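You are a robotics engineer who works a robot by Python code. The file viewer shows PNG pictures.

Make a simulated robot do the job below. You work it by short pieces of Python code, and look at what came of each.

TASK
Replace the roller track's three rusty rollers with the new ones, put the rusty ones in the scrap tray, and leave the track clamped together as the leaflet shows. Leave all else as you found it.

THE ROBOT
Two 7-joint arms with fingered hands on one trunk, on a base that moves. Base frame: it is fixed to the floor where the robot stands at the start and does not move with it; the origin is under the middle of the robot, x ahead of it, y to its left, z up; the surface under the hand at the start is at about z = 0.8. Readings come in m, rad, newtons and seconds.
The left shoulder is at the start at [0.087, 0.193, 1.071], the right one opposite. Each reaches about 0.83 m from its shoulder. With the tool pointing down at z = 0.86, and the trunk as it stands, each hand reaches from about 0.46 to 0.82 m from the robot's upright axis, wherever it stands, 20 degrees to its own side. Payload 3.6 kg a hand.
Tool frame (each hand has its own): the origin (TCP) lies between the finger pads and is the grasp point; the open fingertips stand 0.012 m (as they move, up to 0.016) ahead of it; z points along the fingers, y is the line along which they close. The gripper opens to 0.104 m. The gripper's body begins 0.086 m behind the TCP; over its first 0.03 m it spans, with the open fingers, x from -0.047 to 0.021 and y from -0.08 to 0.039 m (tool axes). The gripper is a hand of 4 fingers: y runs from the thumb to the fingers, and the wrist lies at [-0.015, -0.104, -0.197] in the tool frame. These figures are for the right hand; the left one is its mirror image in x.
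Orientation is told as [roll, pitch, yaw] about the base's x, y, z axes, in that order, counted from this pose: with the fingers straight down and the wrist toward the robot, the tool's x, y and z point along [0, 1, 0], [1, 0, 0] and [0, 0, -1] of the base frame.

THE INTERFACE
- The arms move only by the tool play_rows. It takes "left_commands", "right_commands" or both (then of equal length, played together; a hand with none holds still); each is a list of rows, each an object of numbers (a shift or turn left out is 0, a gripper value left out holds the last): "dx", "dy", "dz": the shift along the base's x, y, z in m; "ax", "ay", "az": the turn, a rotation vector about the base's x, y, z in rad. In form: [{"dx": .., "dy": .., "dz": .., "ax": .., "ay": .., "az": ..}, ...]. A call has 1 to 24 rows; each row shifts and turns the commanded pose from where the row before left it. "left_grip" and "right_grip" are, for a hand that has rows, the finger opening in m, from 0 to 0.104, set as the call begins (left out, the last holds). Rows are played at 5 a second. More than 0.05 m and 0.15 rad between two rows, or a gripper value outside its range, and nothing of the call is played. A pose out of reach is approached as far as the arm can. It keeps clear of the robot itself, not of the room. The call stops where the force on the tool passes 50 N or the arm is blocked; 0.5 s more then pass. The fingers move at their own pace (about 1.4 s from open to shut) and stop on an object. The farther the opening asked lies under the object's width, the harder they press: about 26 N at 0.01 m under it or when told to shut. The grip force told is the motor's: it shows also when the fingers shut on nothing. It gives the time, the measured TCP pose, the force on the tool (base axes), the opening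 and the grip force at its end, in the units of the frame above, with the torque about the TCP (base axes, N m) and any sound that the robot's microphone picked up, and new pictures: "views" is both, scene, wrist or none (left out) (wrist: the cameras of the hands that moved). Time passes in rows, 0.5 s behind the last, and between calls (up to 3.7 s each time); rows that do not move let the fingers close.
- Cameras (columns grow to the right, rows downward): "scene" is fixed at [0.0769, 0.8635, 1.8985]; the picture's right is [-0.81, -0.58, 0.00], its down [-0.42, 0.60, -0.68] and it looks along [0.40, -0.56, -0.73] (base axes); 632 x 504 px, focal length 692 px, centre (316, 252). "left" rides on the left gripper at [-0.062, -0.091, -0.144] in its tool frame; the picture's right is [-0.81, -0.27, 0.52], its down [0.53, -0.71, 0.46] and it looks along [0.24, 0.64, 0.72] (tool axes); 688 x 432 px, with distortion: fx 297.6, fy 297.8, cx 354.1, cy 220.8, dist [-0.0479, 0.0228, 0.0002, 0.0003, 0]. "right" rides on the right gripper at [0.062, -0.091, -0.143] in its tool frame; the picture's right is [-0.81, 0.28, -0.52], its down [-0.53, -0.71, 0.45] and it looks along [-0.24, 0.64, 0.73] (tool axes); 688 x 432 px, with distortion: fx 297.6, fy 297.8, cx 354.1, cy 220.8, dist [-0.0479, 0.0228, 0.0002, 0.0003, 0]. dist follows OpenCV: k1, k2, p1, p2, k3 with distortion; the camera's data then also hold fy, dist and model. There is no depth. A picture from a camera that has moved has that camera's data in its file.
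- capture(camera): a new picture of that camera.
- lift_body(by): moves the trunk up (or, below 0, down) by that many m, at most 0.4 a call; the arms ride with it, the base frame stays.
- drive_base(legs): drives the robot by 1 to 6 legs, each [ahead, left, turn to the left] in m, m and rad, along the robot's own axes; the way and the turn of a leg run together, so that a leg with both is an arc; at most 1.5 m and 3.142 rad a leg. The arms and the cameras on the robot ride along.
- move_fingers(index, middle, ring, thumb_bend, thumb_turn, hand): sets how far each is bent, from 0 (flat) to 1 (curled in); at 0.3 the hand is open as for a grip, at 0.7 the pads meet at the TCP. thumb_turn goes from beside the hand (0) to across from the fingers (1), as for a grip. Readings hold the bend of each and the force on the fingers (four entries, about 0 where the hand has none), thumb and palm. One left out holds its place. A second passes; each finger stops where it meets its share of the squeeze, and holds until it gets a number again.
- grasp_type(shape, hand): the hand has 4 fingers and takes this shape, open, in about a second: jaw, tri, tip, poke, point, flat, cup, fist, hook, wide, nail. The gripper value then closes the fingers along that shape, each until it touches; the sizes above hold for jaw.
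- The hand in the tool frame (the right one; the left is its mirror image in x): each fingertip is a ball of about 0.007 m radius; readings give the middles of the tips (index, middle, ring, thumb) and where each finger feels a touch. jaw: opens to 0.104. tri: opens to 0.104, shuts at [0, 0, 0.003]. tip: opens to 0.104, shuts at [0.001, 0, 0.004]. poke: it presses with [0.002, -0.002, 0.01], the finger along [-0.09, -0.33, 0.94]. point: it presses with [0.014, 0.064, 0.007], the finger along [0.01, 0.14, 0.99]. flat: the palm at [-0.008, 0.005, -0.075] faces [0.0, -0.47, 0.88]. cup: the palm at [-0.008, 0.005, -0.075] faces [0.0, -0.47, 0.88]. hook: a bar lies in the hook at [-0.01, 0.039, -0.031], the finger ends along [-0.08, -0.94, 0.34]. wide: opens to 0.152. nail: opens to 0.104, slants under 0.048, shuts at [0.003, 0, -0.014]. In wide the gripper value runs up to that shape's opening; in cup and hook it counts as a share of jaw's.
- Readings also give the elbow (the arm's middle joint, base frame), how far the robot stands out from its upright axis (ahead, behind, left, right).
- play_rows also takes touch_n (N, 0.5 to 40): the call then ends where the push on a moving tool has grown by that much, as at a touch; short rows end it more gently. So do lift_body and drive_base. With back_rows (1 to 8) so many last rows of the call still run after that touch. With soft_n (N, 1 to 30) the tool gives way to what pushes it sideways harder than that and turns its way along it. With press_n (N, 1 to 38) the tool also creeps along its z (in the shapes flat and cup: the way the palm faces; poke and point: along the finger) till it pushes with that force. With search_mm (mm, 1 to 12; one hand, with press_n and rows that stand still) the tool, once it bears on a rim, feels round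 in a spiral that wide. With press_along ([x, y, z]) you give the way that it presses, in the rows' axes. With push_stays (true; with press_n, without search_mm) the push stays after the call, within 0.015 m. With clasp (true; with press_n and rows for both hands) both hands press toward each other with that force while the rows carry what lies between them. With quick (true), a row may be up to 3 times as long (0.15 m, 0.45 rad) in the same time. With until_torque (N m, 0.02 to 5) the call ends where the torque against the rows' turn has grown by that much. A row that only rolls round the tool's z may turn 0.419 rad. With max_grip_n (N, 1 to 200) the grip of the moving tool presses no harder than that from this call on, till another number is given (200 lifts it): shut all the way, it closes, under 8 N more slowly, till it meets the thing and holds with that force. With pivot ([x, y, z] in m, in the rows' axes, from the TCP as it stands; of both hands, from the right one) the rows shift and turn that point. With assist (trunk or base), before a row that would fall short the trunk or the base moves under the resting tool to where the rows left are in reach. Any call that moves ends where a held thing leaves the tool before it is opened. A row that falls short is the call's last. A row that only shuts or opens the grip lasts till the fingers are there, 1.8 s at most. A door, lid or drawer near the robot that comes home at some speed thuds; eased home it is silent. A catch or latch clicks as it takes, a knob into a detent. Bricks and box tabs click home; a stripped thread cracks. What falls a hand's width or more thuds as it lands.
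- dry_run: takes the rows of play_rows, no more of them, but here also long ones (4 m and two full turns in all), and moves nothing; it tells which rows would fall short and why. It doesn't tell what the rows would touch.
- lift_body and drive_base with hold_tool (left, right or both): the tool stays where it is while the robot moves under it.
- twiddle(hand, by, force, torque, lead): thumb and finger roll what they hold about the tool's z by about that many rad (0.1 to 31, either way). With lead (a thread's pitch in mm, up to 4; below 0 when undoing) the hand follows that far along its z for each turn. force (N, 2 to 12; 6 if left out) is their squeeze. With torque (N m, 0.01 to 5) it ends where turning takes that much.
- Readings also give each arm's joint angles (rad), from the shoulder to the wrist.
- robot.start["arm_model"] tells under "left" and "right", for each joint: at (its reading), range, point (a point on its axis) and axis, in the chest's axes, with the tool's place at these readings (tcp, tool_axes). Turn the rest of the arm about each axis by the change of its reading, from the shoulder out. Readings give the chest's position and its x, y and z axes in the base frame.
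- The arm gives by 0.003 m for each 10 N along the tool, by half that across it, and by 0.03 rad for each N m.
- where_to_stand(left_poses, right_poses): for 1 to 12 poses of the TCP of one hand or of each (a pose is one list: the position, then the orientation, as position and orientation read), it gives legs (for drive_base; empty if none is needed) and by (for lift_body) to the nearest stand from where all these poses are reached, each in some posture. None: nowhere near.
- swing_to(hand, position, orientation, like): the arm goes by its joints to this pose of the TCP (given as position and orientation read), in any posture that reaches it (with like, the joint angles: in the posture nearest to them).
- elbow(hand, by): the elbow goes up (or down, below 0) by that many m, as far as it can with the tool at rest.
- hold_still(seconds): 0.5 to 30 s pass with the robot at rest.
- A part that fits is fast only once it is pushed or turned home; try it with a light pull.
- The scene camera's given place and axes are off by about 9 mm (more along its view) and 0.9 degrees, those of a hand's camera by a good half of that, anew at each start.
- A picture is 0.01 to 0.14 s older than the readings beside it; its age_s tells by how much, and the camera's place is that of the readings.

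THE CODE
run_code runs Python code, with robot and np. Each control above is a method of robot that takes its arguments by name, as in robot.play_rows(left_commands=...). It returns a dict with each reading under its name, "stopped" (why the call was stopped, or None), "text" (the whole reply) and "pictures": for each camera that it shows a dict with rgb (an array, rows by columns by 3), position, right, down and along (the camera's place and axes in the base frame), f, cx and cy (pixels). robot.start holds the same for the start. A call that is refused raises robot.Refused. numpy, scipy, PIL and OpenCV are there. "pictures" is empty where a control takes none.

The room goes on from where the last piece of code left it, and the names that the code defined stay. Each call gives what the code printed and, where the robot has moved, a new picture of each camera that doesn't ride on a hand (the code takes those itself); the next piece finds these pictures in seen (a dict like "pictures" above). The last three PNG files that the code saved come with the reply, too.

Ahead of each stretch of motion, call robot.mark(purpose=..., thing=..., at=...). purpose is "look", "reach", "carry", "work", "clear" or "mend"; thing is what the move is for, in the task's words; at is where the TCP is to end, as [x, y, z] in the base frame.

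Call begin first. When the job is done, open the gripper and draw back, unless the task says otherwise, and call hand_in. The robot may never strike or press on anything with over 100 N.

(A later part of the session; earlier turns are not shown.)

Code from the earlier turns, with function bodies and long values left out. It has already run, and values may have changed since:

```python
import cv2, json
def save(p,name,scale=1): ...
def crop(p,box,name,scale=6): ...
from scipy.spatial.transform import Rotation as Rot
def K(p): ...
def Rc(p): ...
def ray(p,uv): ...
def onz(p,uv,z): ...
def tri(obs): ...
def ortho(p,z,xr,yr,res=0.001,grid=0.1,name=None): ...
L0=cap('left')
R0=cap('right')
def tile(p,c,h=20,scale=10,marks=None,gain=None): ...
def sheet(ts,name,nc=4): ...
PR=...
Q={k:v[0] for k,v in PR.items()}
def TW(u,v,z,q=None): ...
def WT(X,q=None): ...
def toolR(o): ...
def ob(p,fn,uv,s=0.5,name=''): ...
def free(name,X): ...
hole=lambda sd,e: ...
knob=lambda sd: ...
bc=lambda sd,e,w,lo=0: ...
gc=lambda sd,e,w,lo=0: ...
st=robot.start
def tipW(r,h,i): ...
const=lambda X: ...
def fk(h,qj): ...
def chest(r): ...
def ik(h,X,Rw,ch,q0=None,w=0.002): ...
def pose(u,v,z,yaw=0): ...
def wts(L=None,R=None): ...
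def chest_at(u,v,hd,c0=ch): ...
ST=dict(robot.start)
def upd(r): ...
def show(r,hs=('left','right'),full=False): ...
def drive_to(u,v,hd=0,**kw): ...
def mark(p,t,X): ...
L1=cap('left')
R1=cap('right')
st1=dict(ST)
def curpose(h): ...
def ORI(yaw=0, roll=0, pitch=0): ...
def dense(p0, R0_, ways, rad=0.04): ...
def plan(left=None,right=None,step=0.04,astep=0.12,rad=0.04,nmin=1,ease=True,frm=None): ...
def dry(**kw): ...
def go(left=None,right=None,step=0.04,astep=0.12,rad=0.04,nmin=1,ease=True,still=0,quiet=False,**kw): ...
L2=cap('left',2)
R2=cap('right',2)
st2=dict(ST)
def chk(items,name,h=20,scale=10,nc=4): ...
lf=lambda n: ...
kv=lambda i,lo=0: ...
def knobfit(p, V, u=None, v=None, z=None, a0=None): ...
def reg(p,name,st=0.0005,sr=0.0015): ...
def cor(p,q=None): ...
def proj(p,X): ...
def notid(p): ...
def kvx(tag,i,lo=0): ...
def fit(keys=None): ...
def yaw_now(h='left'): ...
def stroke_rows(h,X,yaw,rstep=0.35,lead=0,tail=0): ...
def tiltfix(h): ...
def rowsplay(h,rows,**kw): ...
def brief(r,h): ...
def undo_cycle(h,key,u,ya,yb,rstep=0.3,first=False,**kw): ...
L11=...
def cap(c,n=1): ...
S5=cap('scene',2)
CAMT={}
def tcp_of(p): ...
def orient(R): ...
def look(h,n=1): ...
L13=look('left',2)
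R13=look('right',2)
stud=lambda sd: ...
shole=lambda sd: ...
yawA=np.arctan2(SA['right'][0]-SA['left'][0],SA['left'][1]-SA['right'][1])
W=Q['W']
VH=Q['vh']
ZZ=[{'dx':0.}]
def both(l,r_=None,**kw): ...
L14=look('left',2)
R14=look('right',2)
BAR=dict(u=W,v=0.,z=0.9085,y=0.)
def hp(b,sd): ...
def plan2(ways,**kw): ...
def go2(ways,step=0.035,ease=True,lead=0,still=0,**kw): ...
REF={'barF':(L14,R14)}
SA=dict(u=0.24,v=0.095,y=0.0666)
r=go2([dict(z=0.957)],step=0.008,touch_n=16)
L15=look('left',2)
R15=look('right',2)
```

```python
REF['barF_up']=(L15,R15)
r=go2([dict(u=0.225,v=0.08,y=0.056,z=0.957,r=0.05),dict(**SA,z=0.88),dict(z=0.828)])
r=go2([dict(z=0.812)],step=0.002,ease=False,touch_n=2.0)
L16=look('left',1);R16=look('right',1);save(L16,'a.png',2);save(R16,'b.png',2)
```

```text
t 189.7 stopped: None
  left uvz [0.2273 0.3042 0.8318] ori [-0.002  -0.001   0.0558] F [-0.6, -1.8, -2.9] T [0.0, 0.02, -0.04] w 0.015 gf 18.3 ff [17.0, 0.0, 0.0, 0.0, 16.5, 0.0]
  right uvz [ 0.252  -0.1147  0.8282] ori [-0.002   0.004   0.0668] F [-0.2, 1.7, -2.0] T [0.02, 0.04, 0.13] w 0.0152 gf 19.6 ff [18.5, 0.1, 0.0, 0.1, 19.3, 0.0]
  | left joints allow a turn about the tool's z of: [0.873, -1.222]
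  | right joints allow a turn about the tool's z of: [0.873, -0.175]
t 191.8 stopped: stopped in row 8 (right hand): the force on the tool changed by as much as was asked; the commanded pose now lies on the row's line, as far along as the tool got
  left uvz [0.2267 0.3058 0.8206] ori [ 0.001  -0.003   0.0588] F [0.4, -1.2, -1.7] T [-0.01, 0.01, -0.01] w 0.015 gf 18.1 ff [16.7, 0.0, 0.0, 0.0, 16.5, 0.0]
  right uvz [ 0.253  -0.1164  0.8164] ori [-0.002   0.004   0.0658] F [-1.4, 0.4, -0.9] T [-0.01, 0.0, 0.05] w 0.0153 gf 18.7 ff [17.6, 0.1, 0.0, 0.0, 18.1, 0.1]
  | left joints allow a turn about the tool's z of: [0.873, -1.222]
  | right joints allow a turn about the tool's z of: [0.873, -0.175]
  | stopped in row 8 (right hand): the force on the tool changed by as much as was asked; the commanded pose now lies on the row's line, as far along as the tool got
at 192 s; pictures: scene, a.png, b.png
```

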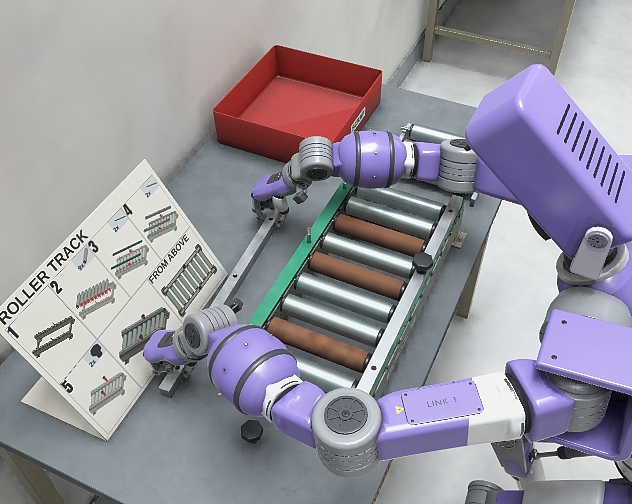

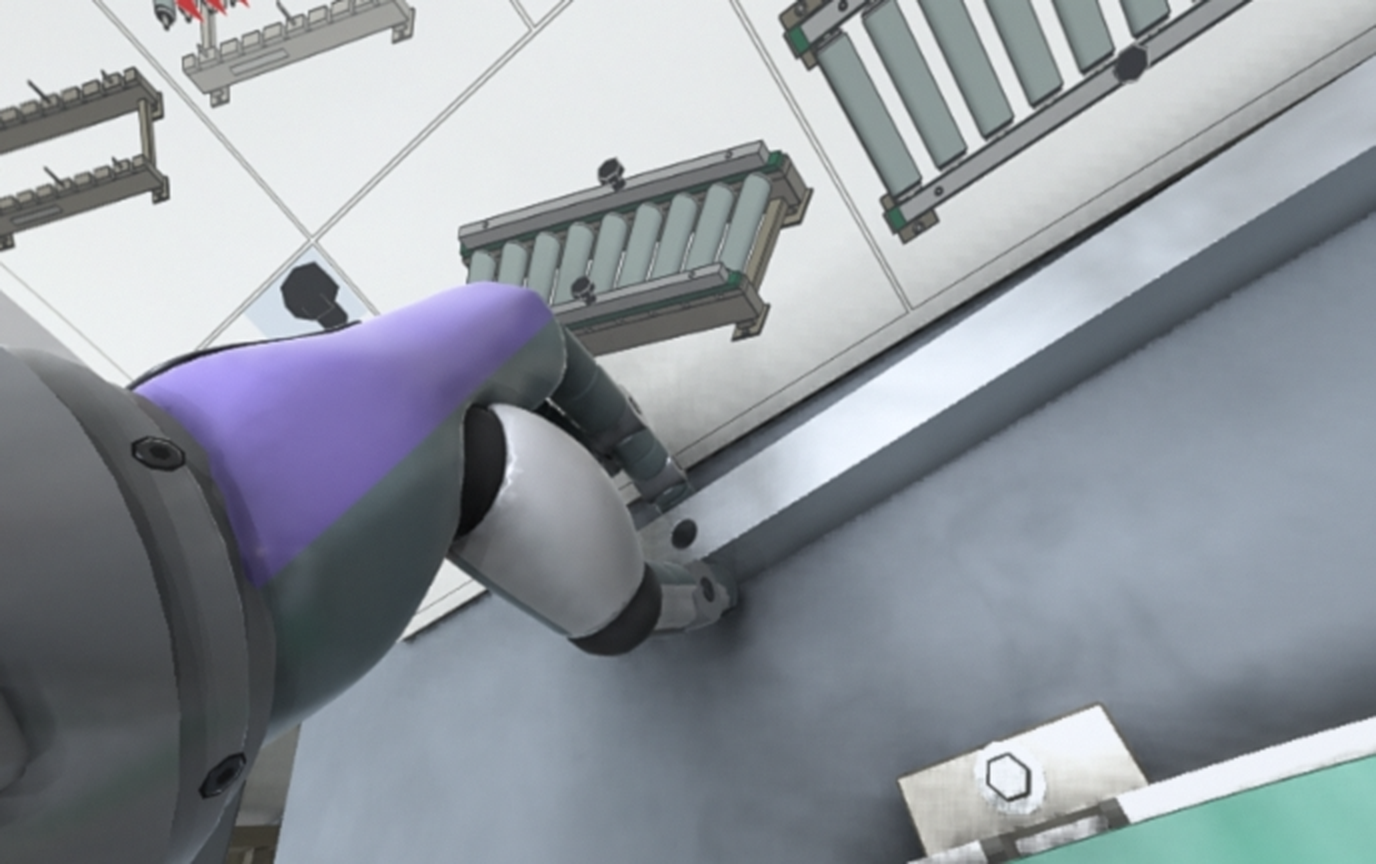

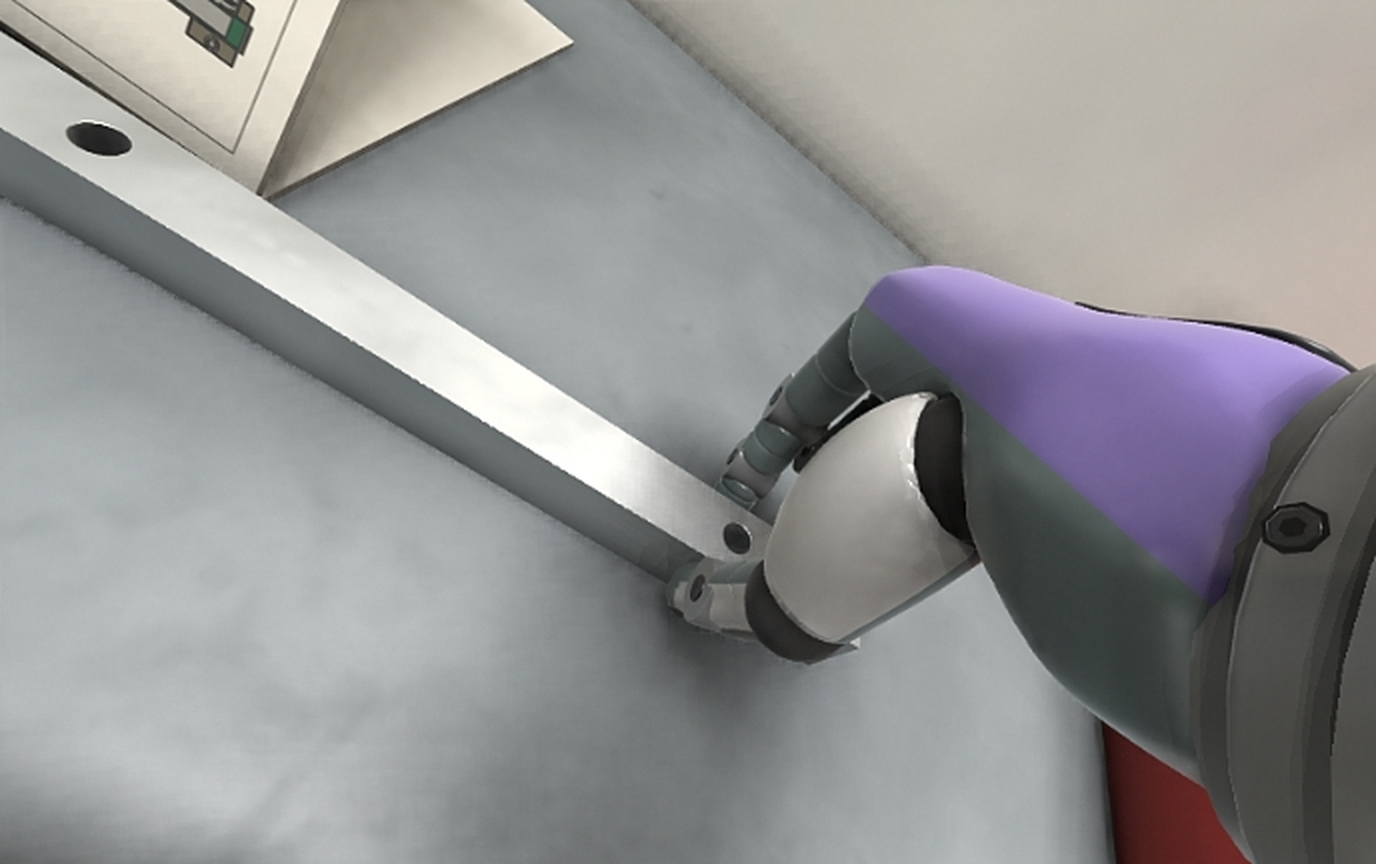

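```python
r=both([dict(dz=-0.002),dict(dz=-0.0015)],ZZ*2)
PA={h:curpose(h) for h in ('left','right')}
def depart(targets,up=0.06,grip=0.036,lead=2,via_z=None,**kw):
    # open, rise straight, flow to the targets
    ws={}
    for h,(X,R) in targets.items():
        p,_=curpose(h); z=via_z or max(p[2]+up,X[2])
        ws[h]=[(np.r_[p[:2],z],None,0.04),(X,R)]
    rows=plan(**ws)
    for k in rows: rows[k]=ZZ*lead+rows[k]
    r=upd(robot.play_rows(**rows,**{h+'_grip':grip for h in targets},**kw)); show(r,list(targets)); return r
mark('reach','far green strip',TW(W,VH,0.8905))
r=depart({'left':(TW(W,VH,0.93),ORI()),'right':(TW(W,-VH,0.93),ORI())},via_z=0.945,grip=0.038)
L17=look('left',2);R17=look('right',2);save(L17,'a.png',2);save(R17,'b.png',2)
```

```text
t 192.5 stopped: None
  left uvz [0.227  0.3044 0.8167] ori [ 0.001  -0.005   0.0588] F [-1.1, -0.4, 2.1] T [0.0, 0.01, 0.01] w 0.0151 gf 18.4 ff [16.4, 0.0, 0.0, 0.1, 17.4, 0.1]
  right uvz [ 0.2526 -0.1154  0.8181] ori [-0.002   0.004   0.0658] F [-1.2, 1.9, -2.9] T [0.0, 0.01, 0.07] w 0.0155 gf 19.5 ff [18.6, 0.1, 0.1, 0.0, 18.6, 0.0]
  | left joints allow a turn about the tool's z of: [0.873, -1.222]
  | right joints allow a turn about the tool's z of: [0.873, -0.175]
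t 196.2 stopped: None
  left uvz [0.1164 0.2124 0.9318] ori [0.     0.003  0.0038] F [-0.2, 0.4, 0.5] T [0.0, 0.0, -0.03] w 0.0363 gf 0.1 ff [0.0, 0.0, 0.0, 0.0, 0.0, 0.0]
  right uvz [ 0.1169 -0.2101  0.9302] ori [ 0.001  -0.008   0.0058] F [-0.3, -0.8, 0.0] T [-0.01, -0.02, 0.01] w 0.0386 gf 0.0 ff [0.0, 0.0, 0.0, 0.0, 0.0, 0.1]
  | left joints allow a turn about the tool's z of: [2.094, -2.269]
  | right joints allow a turn about the tool's z of: [2.443, -0.349]
at 196 s; pictures: scene, a.png, b.png
```

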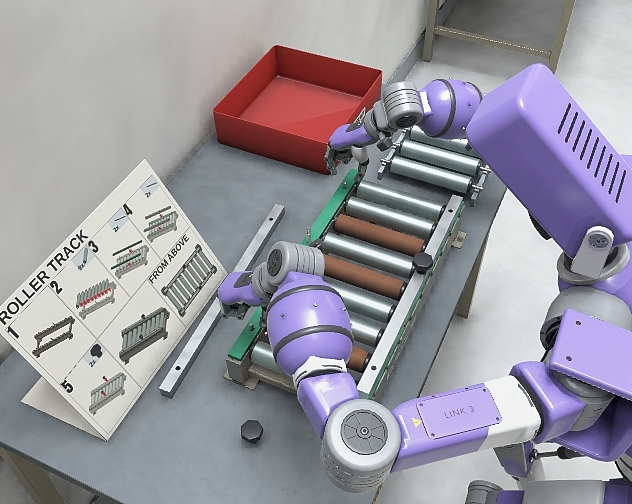

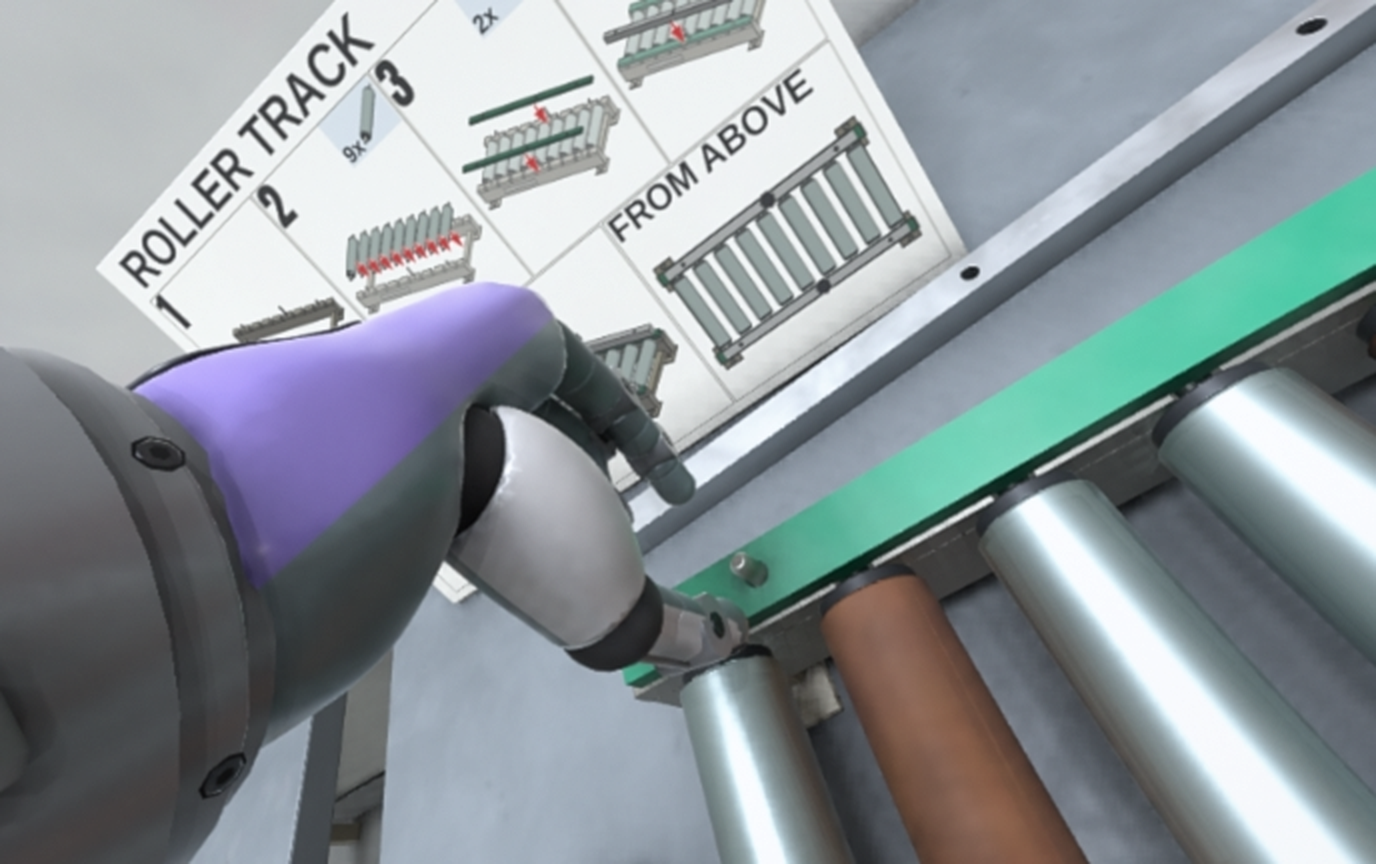

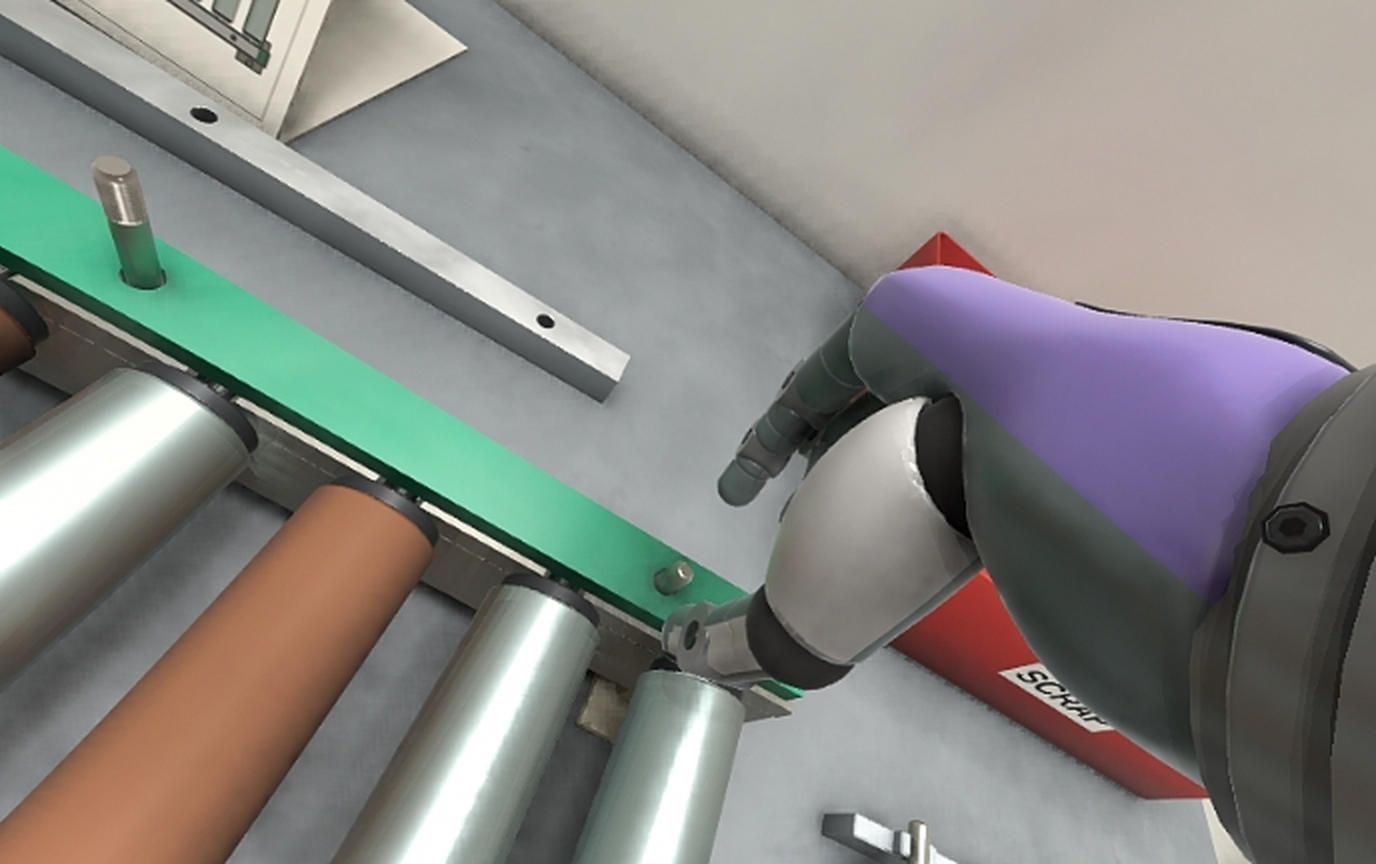

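```python
PR['zp']=(0.903,0.01);Q['zp']=0.903
pin=lambda sd,e:(lambda q:TW(sd*q['W'],e*q['vh'],q['zp'],q))
ghole=lambda sd,e:(lambda q:TW(sd*q['W'],e*q['vh'],q['zb']-q['bh'],q))
chk([(L17,np.array([pin(1,1)(Q),ghole(1,1)(Q)])),(R17,np.array([pin(1,-1)(Q),ghole(1,-1)(Q)])),(L15,np.array([pin(1,1)(Q),ghole(1,1)(Q)])),(R15,np.array([pin(1,-1)(Q),ghole(1,-1)(Q)])),(R17,stud(1)),(R17,TW(W,Q['vk'],Q['zb']-Q['bh'])),(L15,np.array([gc(1,1,-1)(Q),gc(1,1,-1,1)(Q)])),(R15,np.array([gc(1,-1,-1)(Q),gc(1,-1,-1,1)(Q)]))],'a.png')
crop(L11,(360,40,440,130),'b.png',12)
def blob(p,uv,h=14):
    x0,y0=int(uv[0]-h),int(uv[1]-h); g=p['rgb'][y0:y0+2*h,x0:x0+2*h].astype(float).mean(2)
    g=cv2.resize(g,None,fx=4,fy=4,interpolation=cv2.INTER_CUBIC); c=g[int((uv[1]-y0)*4),int((uv[0]-x0)*4)]
    lo=np.percentile(g[int((uv[1]-y0)*4)-6:int((uv[1]-y0)*4)+7,int((uv[0]-x0)*4)-6:int((uv[0]-x0)*4)+7],50); hi=np.percentile(g,70)
    n,lab=cv2.connectedComponents((g<(lo+hi)/2).astype(np.uint8)); l=lab[int((uv[1]-y0)*4),int((uv[0]-x0)*4)]
    ys,xs=np.nonzero(lab==l); return np.array([x0+(xs.mean()+.5)/4,y0+(ys.mean()+.5)/4]),len(xs)/16
for p,uv in [(L17,(484.5,136)),(L17,(655.5,13)),(R17,(102,57.5)),(R17,(273,160.5))]:
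    b,a=blob(p,uv,10); print(b,a,WT(onz(cor(p),b,0.824)))
```

```text
left [374.6 283.8]
right [335.3 287.4]
left [388.9 300.1]
right [318.8 300.5]
right [55.1 81.6]
right [ 71.1 136.7]
left [334.7 353.4]
right [375.3 355.5]
[485.1293 136.6309] 47.5625 [0.2416 0.0644 0.824 ]
[655.8291  13.3783] 76.3125 [ 0.2535 -0.1154  0.824 ]
[102.0903  57.7459] 74.8125 [0.2407 0.0621 0.824 ]
[272.8032 160.7795] 44.8125 [ 0.2522 -0.1171  0.824 ]
at 196 s; pictures: a.png, b.png
```

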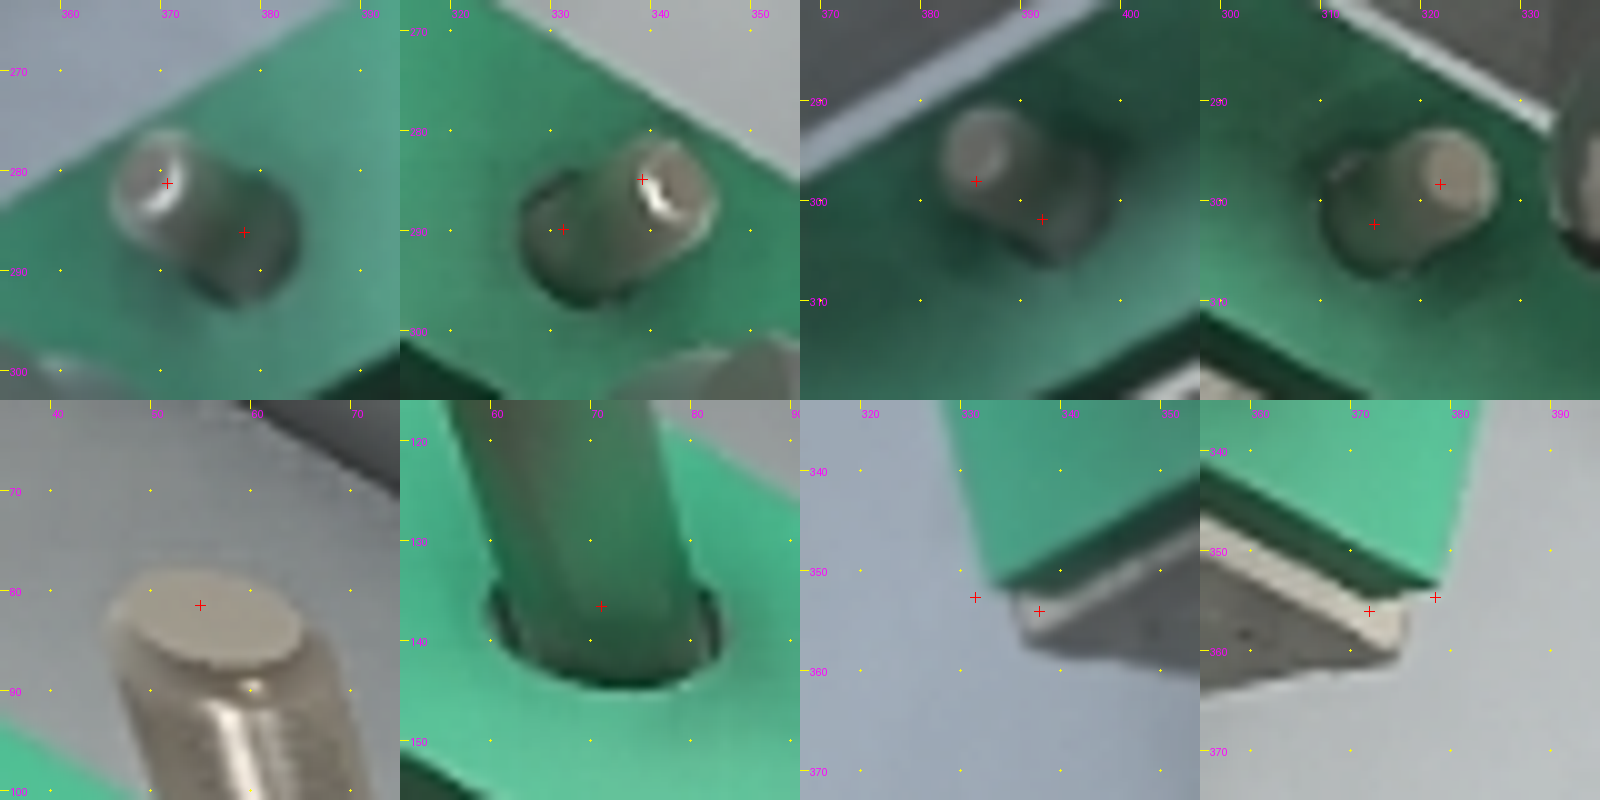

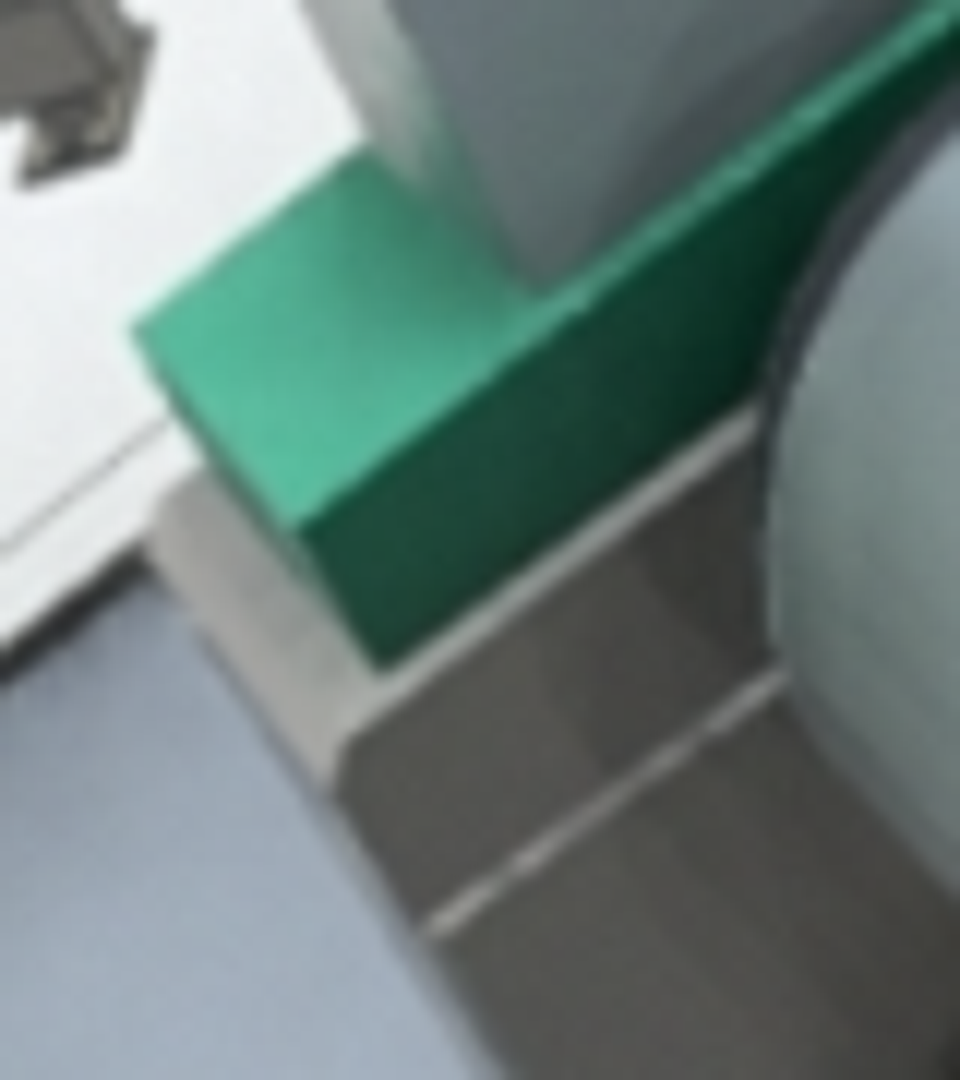

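```python
for n in ['L15','R15','L17','R17']: reg(globals()[n],n)
for p,fn,uv in [(L17,pin(1,1),(368.8,281)),(L17,ghole(1,1),(378,287)),(R17,pin(1,-1),(342.3,285.2)),(R17,ghole(1,-1),(333,290.8)),(L15,pin(1,1),(385.3,295.3)),(R15,pin(1,-1),(323.5,297.2)),(R15,ghole(1,-1),(315.5,301.6)),(R17,stud(1),(56.2,82.6)),(L15,gc(1,1,-1),(333,351.3)),(R15,gc(1,-1,-1),(378.5,353))]: ob(p,fn,uv,0.7)
ob(R17,lambda q:TW(q['W'],q['vk'],q['zb']-q['bh'],q),(71.5,138),0.7)
fit(['x0','y0','th','W','zb','bh','gh','vh','vk','zs','zp']); W=Q['W'];VH=Q['vh']
def settle_avg(r,pics):
    for p in pics:
        h=p['cam']; X,R=tcp_of(cor_pose(p)); ST[h+'_position']=(X+np.array(r[h+'_position']))/2; ST[h+'_orientation']=(orient(R)+np.array(r[h+'_orientation']))/2
def cor_pose(p):
    # picture's pose with only its own fitted pose error applied
    q=dict(Q)
    for i in range(3): q[f"{p['cam']}_t{i}"]=0;q[f"{p['cam']}_r{i}"]=0
    return cor(p,q)
settle_avg(r,[L17,R17]); print(WT(ST['left_position']),WT(ST['right_position']))
mark('reach','far green strip',TW(W,VH,0.891))
r=go(left=[(TW(W,VH,0.891),ORI())],right=[(TW(W,-VH,0.891),ORI())],step=0.015)
r=both(ZZ*2,left_grip=0.012,right_grip=0.012,max_grip_n=10)
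L18=look('left',2);R18=look('right',2)
sheet([tile(L18,(355,275),80,5),tile(R18,(350,275),80,5)],'a.png',2); print(r['left_fingertips'],r['right_fingertips'])
print(WT(ST['left_position']),WT(ST['right_position']))
```

```text
x0=0.5256 y0=0.0956 th=0.1729 W=0.1179 zb=0.9153 bh=0.0239 gh=0.0093 vh=0.2102 vk=-0.0302 zs=0.9302 zp=0.9053
[0.1168 0.2129 0.9317] [ 0.117  -0.21    0.9303]
t 197.7 stopped: None
  left uvz [0.118  0.2089 0.889 ] ori [0.001  0.005  0.0041] F [-0.4, 0.2, -0.7] T [-0.02, -0.02, 0.02] w 0.0363 gf 0.1 ff [0.0, 0.0, 0.1, 0.0, 0.0, 0.0]
  right uvz [ 0.1208 -0.2096  0.8919] ori [-0.002   0.002  -0.0019] F [-0.1, 0.3, 0.3] T [-0.02, 0.0, -0.01] w 0.0386 gf 0.0 ff [0.0, 0.0, 0.0, 0.0, 0.0, 0.0]
  | left joints allow a turn about the tool's z of: [2.094, -2.269]
  | right joints allow a turn about the tool's z of: [2.269, -0.349]
t 199.0 stopped: None
  left uvz [0.1179 0.2082 0.8905] ori [0.     0.002  0.0011] F [-0.5, -1.0, 3.1] T [0.04, 0.01, 0.03] w 0.0233 gf 4.3 ff [3.8, 0.0, 0.0, 0.1, 4.7, 0.0]
  right uvz [ 0.1192 -0.2104  0.8921] ori [-0.002   0.002  -0.0019] F [-1.3, 0.1, 0.5] T [-0.04, -0.01, 0.02] w 0.0227 gf 10.0 ff [7.0, 0.1, 0.0, 0.0, 8.9, 0.1]
  | left joints allow a turn about the tool's z of: [2.094, -2.269]
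  | right joints allow a turn about the tool's z of: [2.269, -0.349]
[[-0.0007, 0.0167, 0.0025], [0.0078, -0.0043, -0.0547], [0.0251, -0.0058, -0.0602], [0.0, -0.0189, 0.0032]] [[-0.0004, 0.0172, 0.0036], [-0.0078, -0.0033, -0.054], [-0.0247, -0.006, -0.0617], [-0.0001, -0.0185, 0.0029]]
[0.1184 0.2086 0.8908] [ 0.1202 -0.2104  0.8908]
at 199 s; pictures: scene, a.png
```

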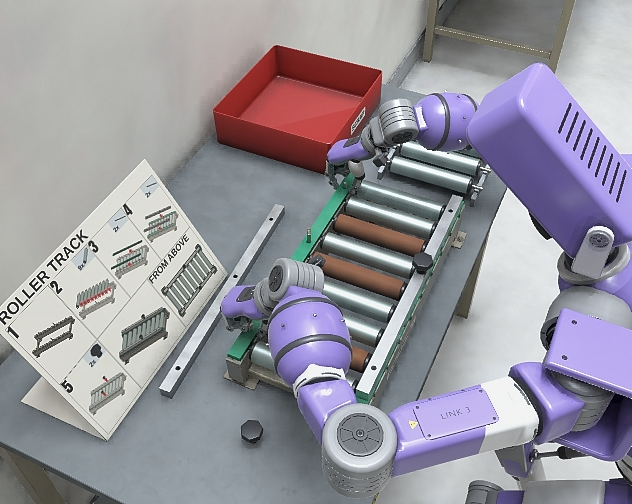

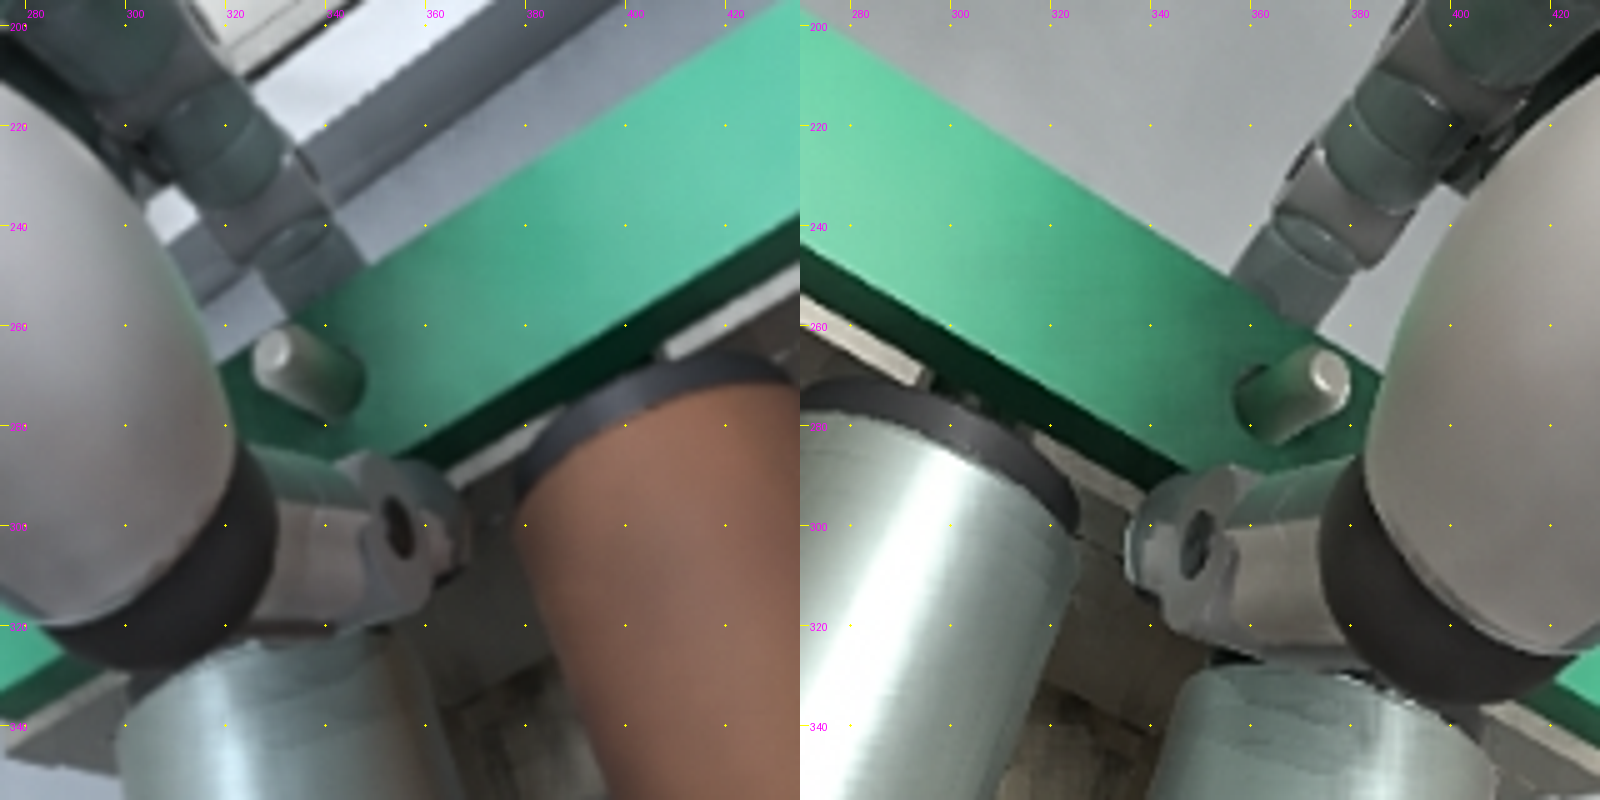

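```python
REF['stripF']=(L18,R18)
BAR.update(u=W,v=0.,z=0.891,y=0.)
mark('carry','far green strip',hp({**SA,'z':0.833},1)[0])
r=go2([dict(z=0.948)],step=0.008,touch_n=9)
L19=look('left',2);R19=look('right',2);save(R19,'b.png',2)
sheet([tile(L19,(355,275),80,5),tile(R19,(350,275),80,5)],'a.png',2); print(r['left_fingertips'],r['right_fingertips'])
```

```text
t 201.9 stopped: None
  left uvz [0.1183 0.2091 0.9457] ori [0.     0.003  0.0011] F [-0.9, 0.8, -1.4] T [0.0, -0.02, 0.0] w 0.0198 gf 10.2 ff [9.2, 0.1, 0.1, 0.0, 9.2, 0.0]
  right uvz [ 0.119  -0.21    0.9489] ori [-0.002   0.002  -0.0019] F [0.2, -0.7, -1.9] T [0.0, -0.02, -0.02] w 0.0222 gf 10.0 ff [8.1, 0.0, 0.0, 0.0, 8.3, 0.1]
  | left joints allow a turn about the tool's z of: [2.094, -2.269]
  | right joints allow a turn about the tool's z of: [2.269, -0.349]
[[0.0007, 0.0153, 0.0039], [0.008, -0.0036, -0.0587], [0.025, -0.0052, -0.0659], [0.0001, -0.0177, 0.0035]] [[-0.0004, 0.0172, 0.0042], [-0.0074, -0.0023, -0.0578], [-0.0253, -0.005, -0.0663], [-0.0001, -0.0185, 0.0029]]
at 202 s; pictures: scene, b.png, a.png
```

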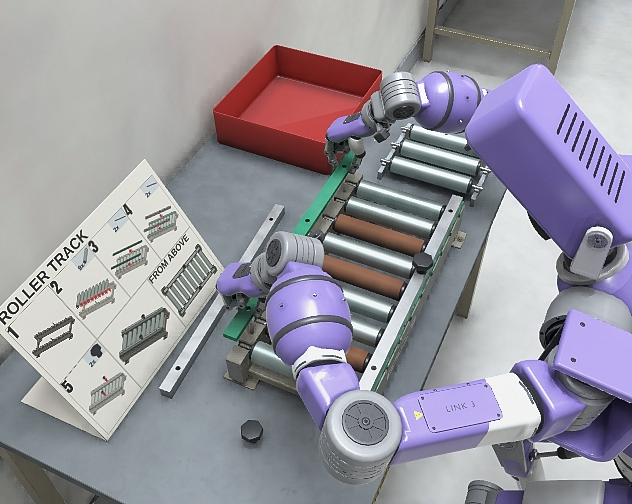

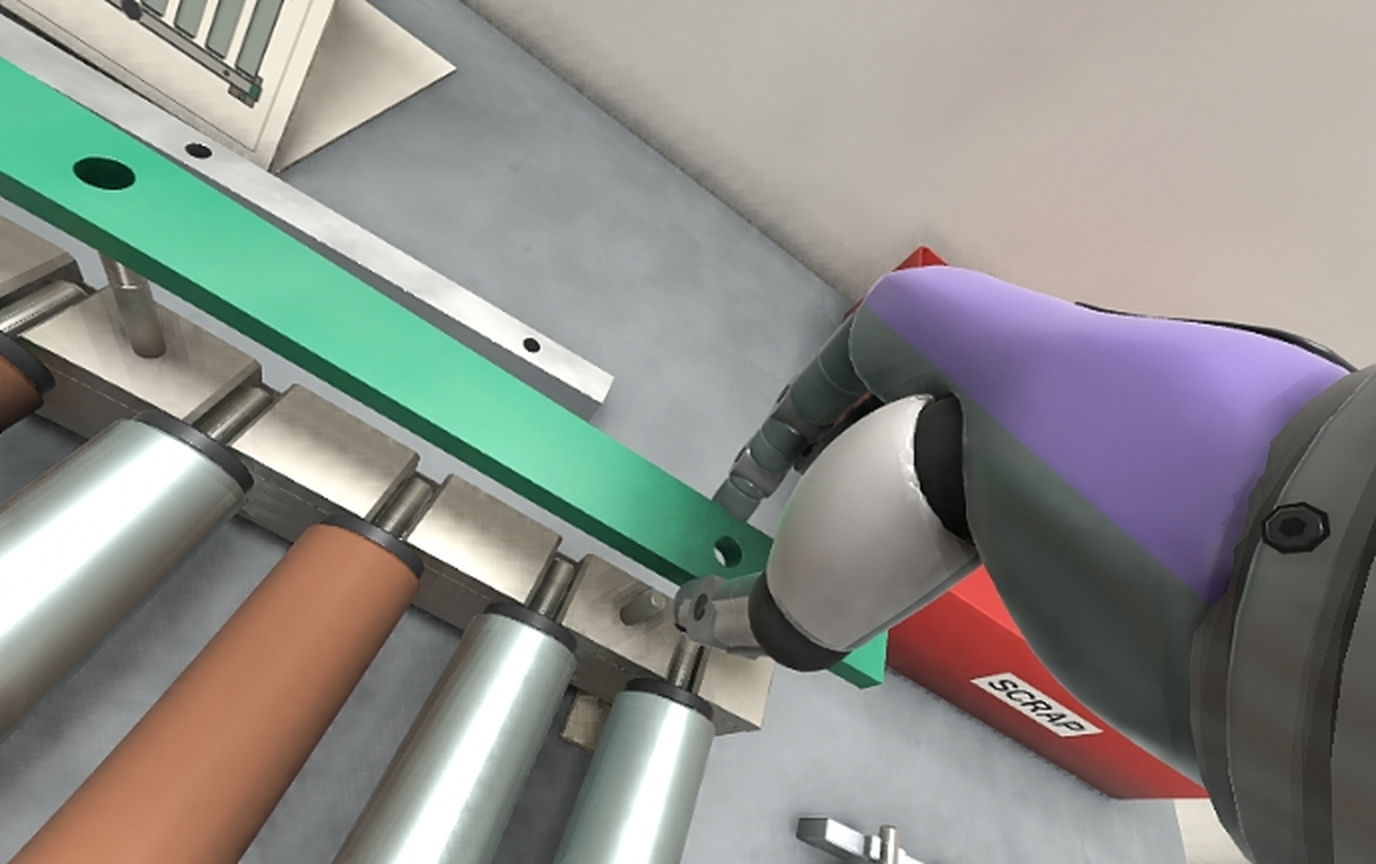

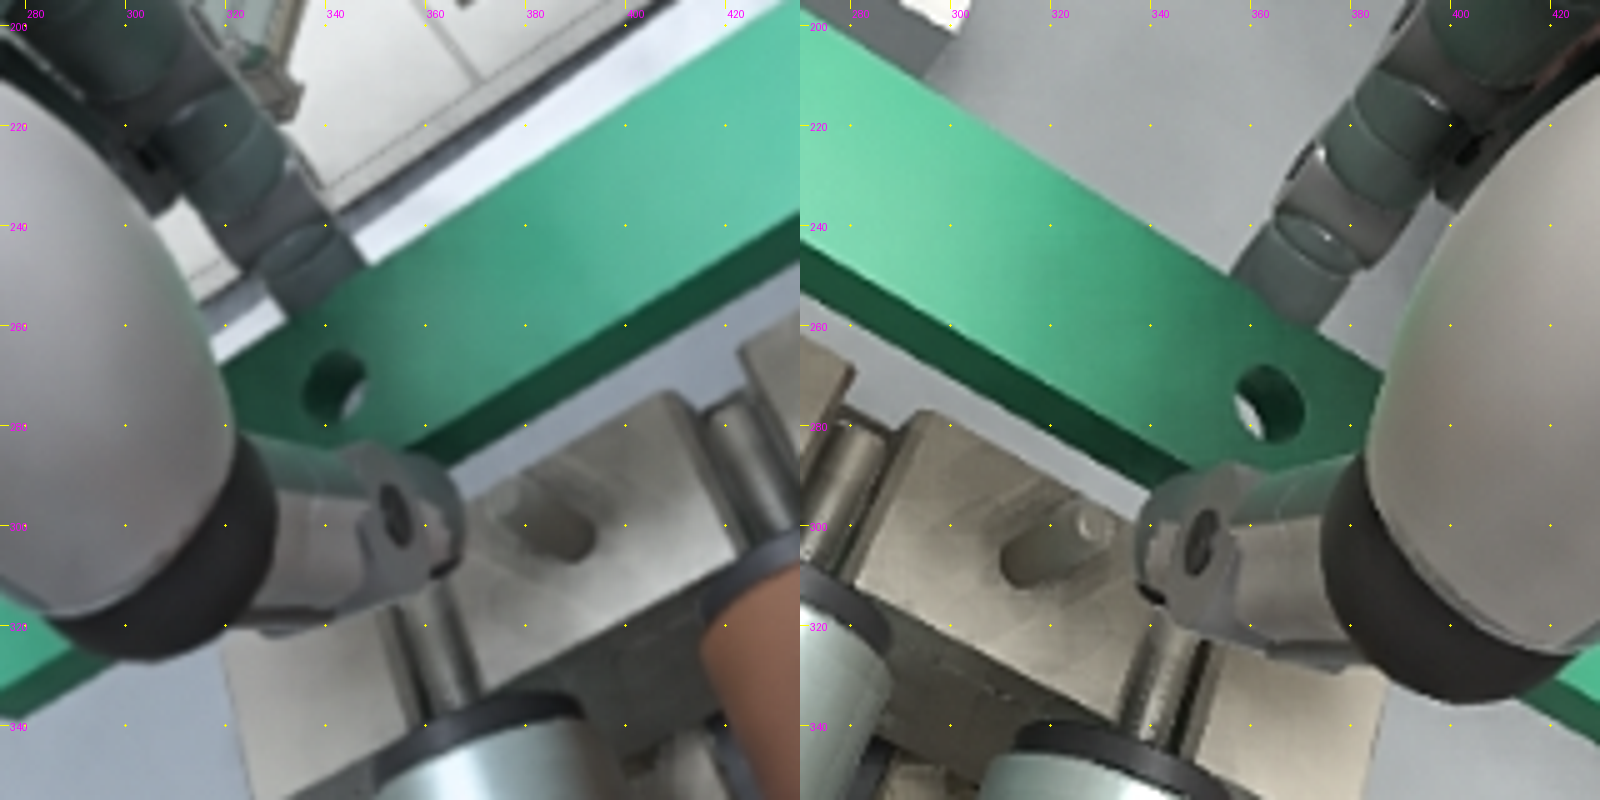

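```python
REF['stripF_up']=(L19,R19)
SA2=dict(u=0.2392,v=0.095,y=0.064)
r=go2([dict(u=0.225,v=0.08,y=0.056,z=0.952,r=0.05),dict(**SA2,z=0.885),dict(z=0.842)],still=1)
L20=look('left',1);R20=look('right',1)
sheet([tile(L20,(355,275),80,5),tile(R20,(350,275),80,5)],'a.png',2)
print(WT(ST['left_position']),WT(ST['right_position']),[WT(PA[h][0]) for h in PA])
```

```text
t 204.2 stopped: None
  left uvz [0.2254 0.3037 0.8393] ori [-0.001  -0.002   0.0641] F [-0.3, -1.0, -0.1] T [0.01, -0.02, -0.02] w 0.0198 gf 9.9 ff [9.1, 0.0, 0.0, 0.0, 9.1, 0.0]
  right uvz [ 0.2574 -0.1135  0.8455] ori [-0.001   0.008   0.0631] F [-1.1, 0.2, -0.5] T [0.04, -0.02, 0.04] w 0.0222 gf 10.3 ff [8.1, 0.0, 0.0, 0.0, 8.3, 0.0]
  | left joints allow a turn about the tool's z of: [0.873, -1.222]
  | right joints allow a turn about the tool's z of: [0.873, -0.175]
[0.2258 0.3029 0.8392] [ 0.2582 -0.1138  0.8442] [array([0.2268, 0.3045, 0.8167]), array([ 0.2526, -0.1153,  0.8181])]
at 204 s; pictures: scene, a.png
```

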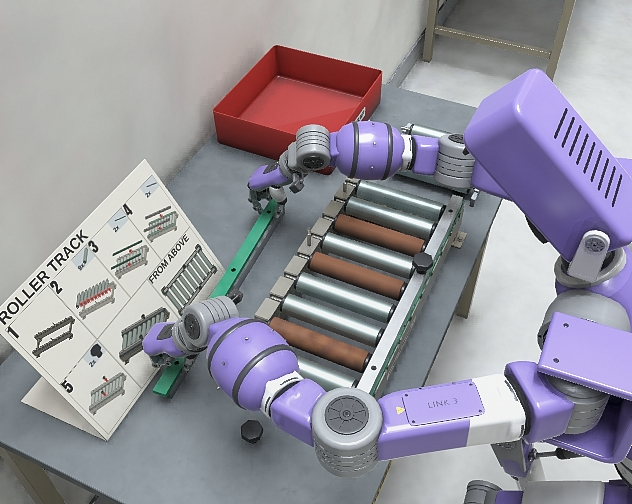

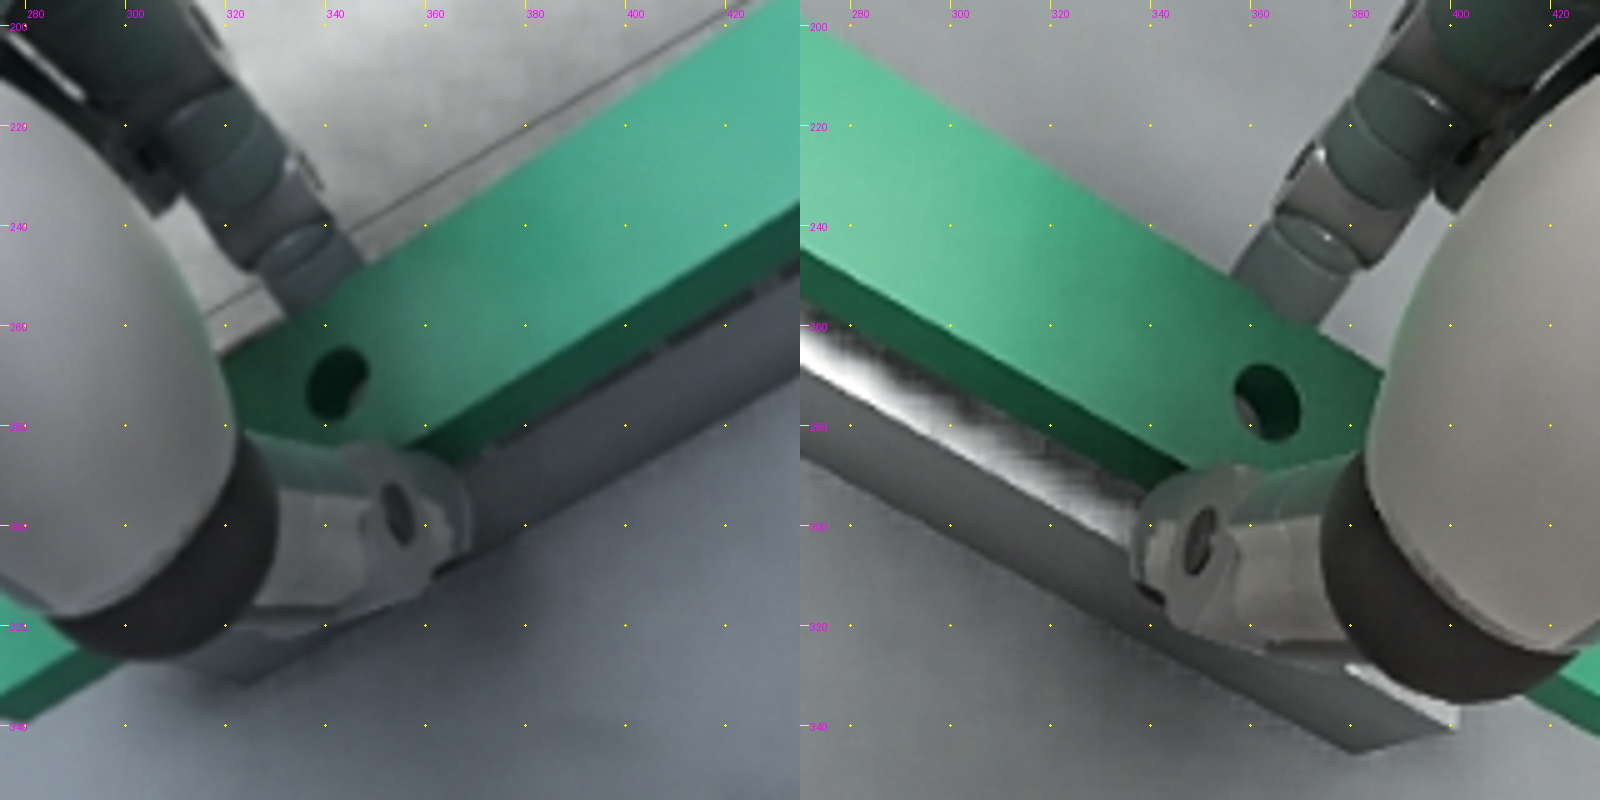

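```python
def dTW(du,dv,dz):
    c,s=np.cos(Q['th']),np.sin(Q['th']); return dict(dx=float(c*du-s*dv),dy=float(s*du+c*dv),dz=float(dz))
def nudge(l,r_,n=4,extra=[],**kw):
    return both([dTW(*(np.array(l)/n))]*n+extra,[dTW(*(np.array(r_)/n))]*n+extra,**kw)
r=nudge((0.0005,0,-0.0065),(-0.003,0,-0.0115),n=5,extra=[dict(dz=-0.001)]*2,touch_n=2.5)
L21=look('left',1);R21=look('right',1)
sheet([tile(L21,(355,275),80,5),tile(R21,(350,275),80,5)],'a.png',2)
```

```text
t 205.9 stopped: stopped in row 6 (right hand): the force on the tool changed by as much as was asked; the commanded pose now lies on the row's line, as far along as the tool got
  left uvz [0.2264 0.3034 0.8328] ori [-0.001  -0.002   0.0641] F [0.3, -0.6, -0.4] T [-0.01, 0.0, -0.02] w 0.0198 gf 9.8 ff [9.0, 0.0, 0.0, 0.0, 9.2, 0.1]
  right uvz [ 0.2542 -0.1152  0.8332] ori [-0.001   0.007   0.0631] F [0.4, 1.6, 0.5] T [-0.01, 0.0, -0.01] w 0.0223 gf 10.2 ff [8.8, 0.0, 0.0, 0.1, 8.7, 0.0]
  | left joints allow a turn about the tool's z of: [0.873, -1.222]
  | right joints allow a turn about the tool's z of: [0.873, -0.175]
  | stopped in row 6 (right hand): the force on the tool changed by as much as was asked; the commanded pose now lies on the row's line, as far along as the tool got
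at 206 s; pictures: scene, a.png
```

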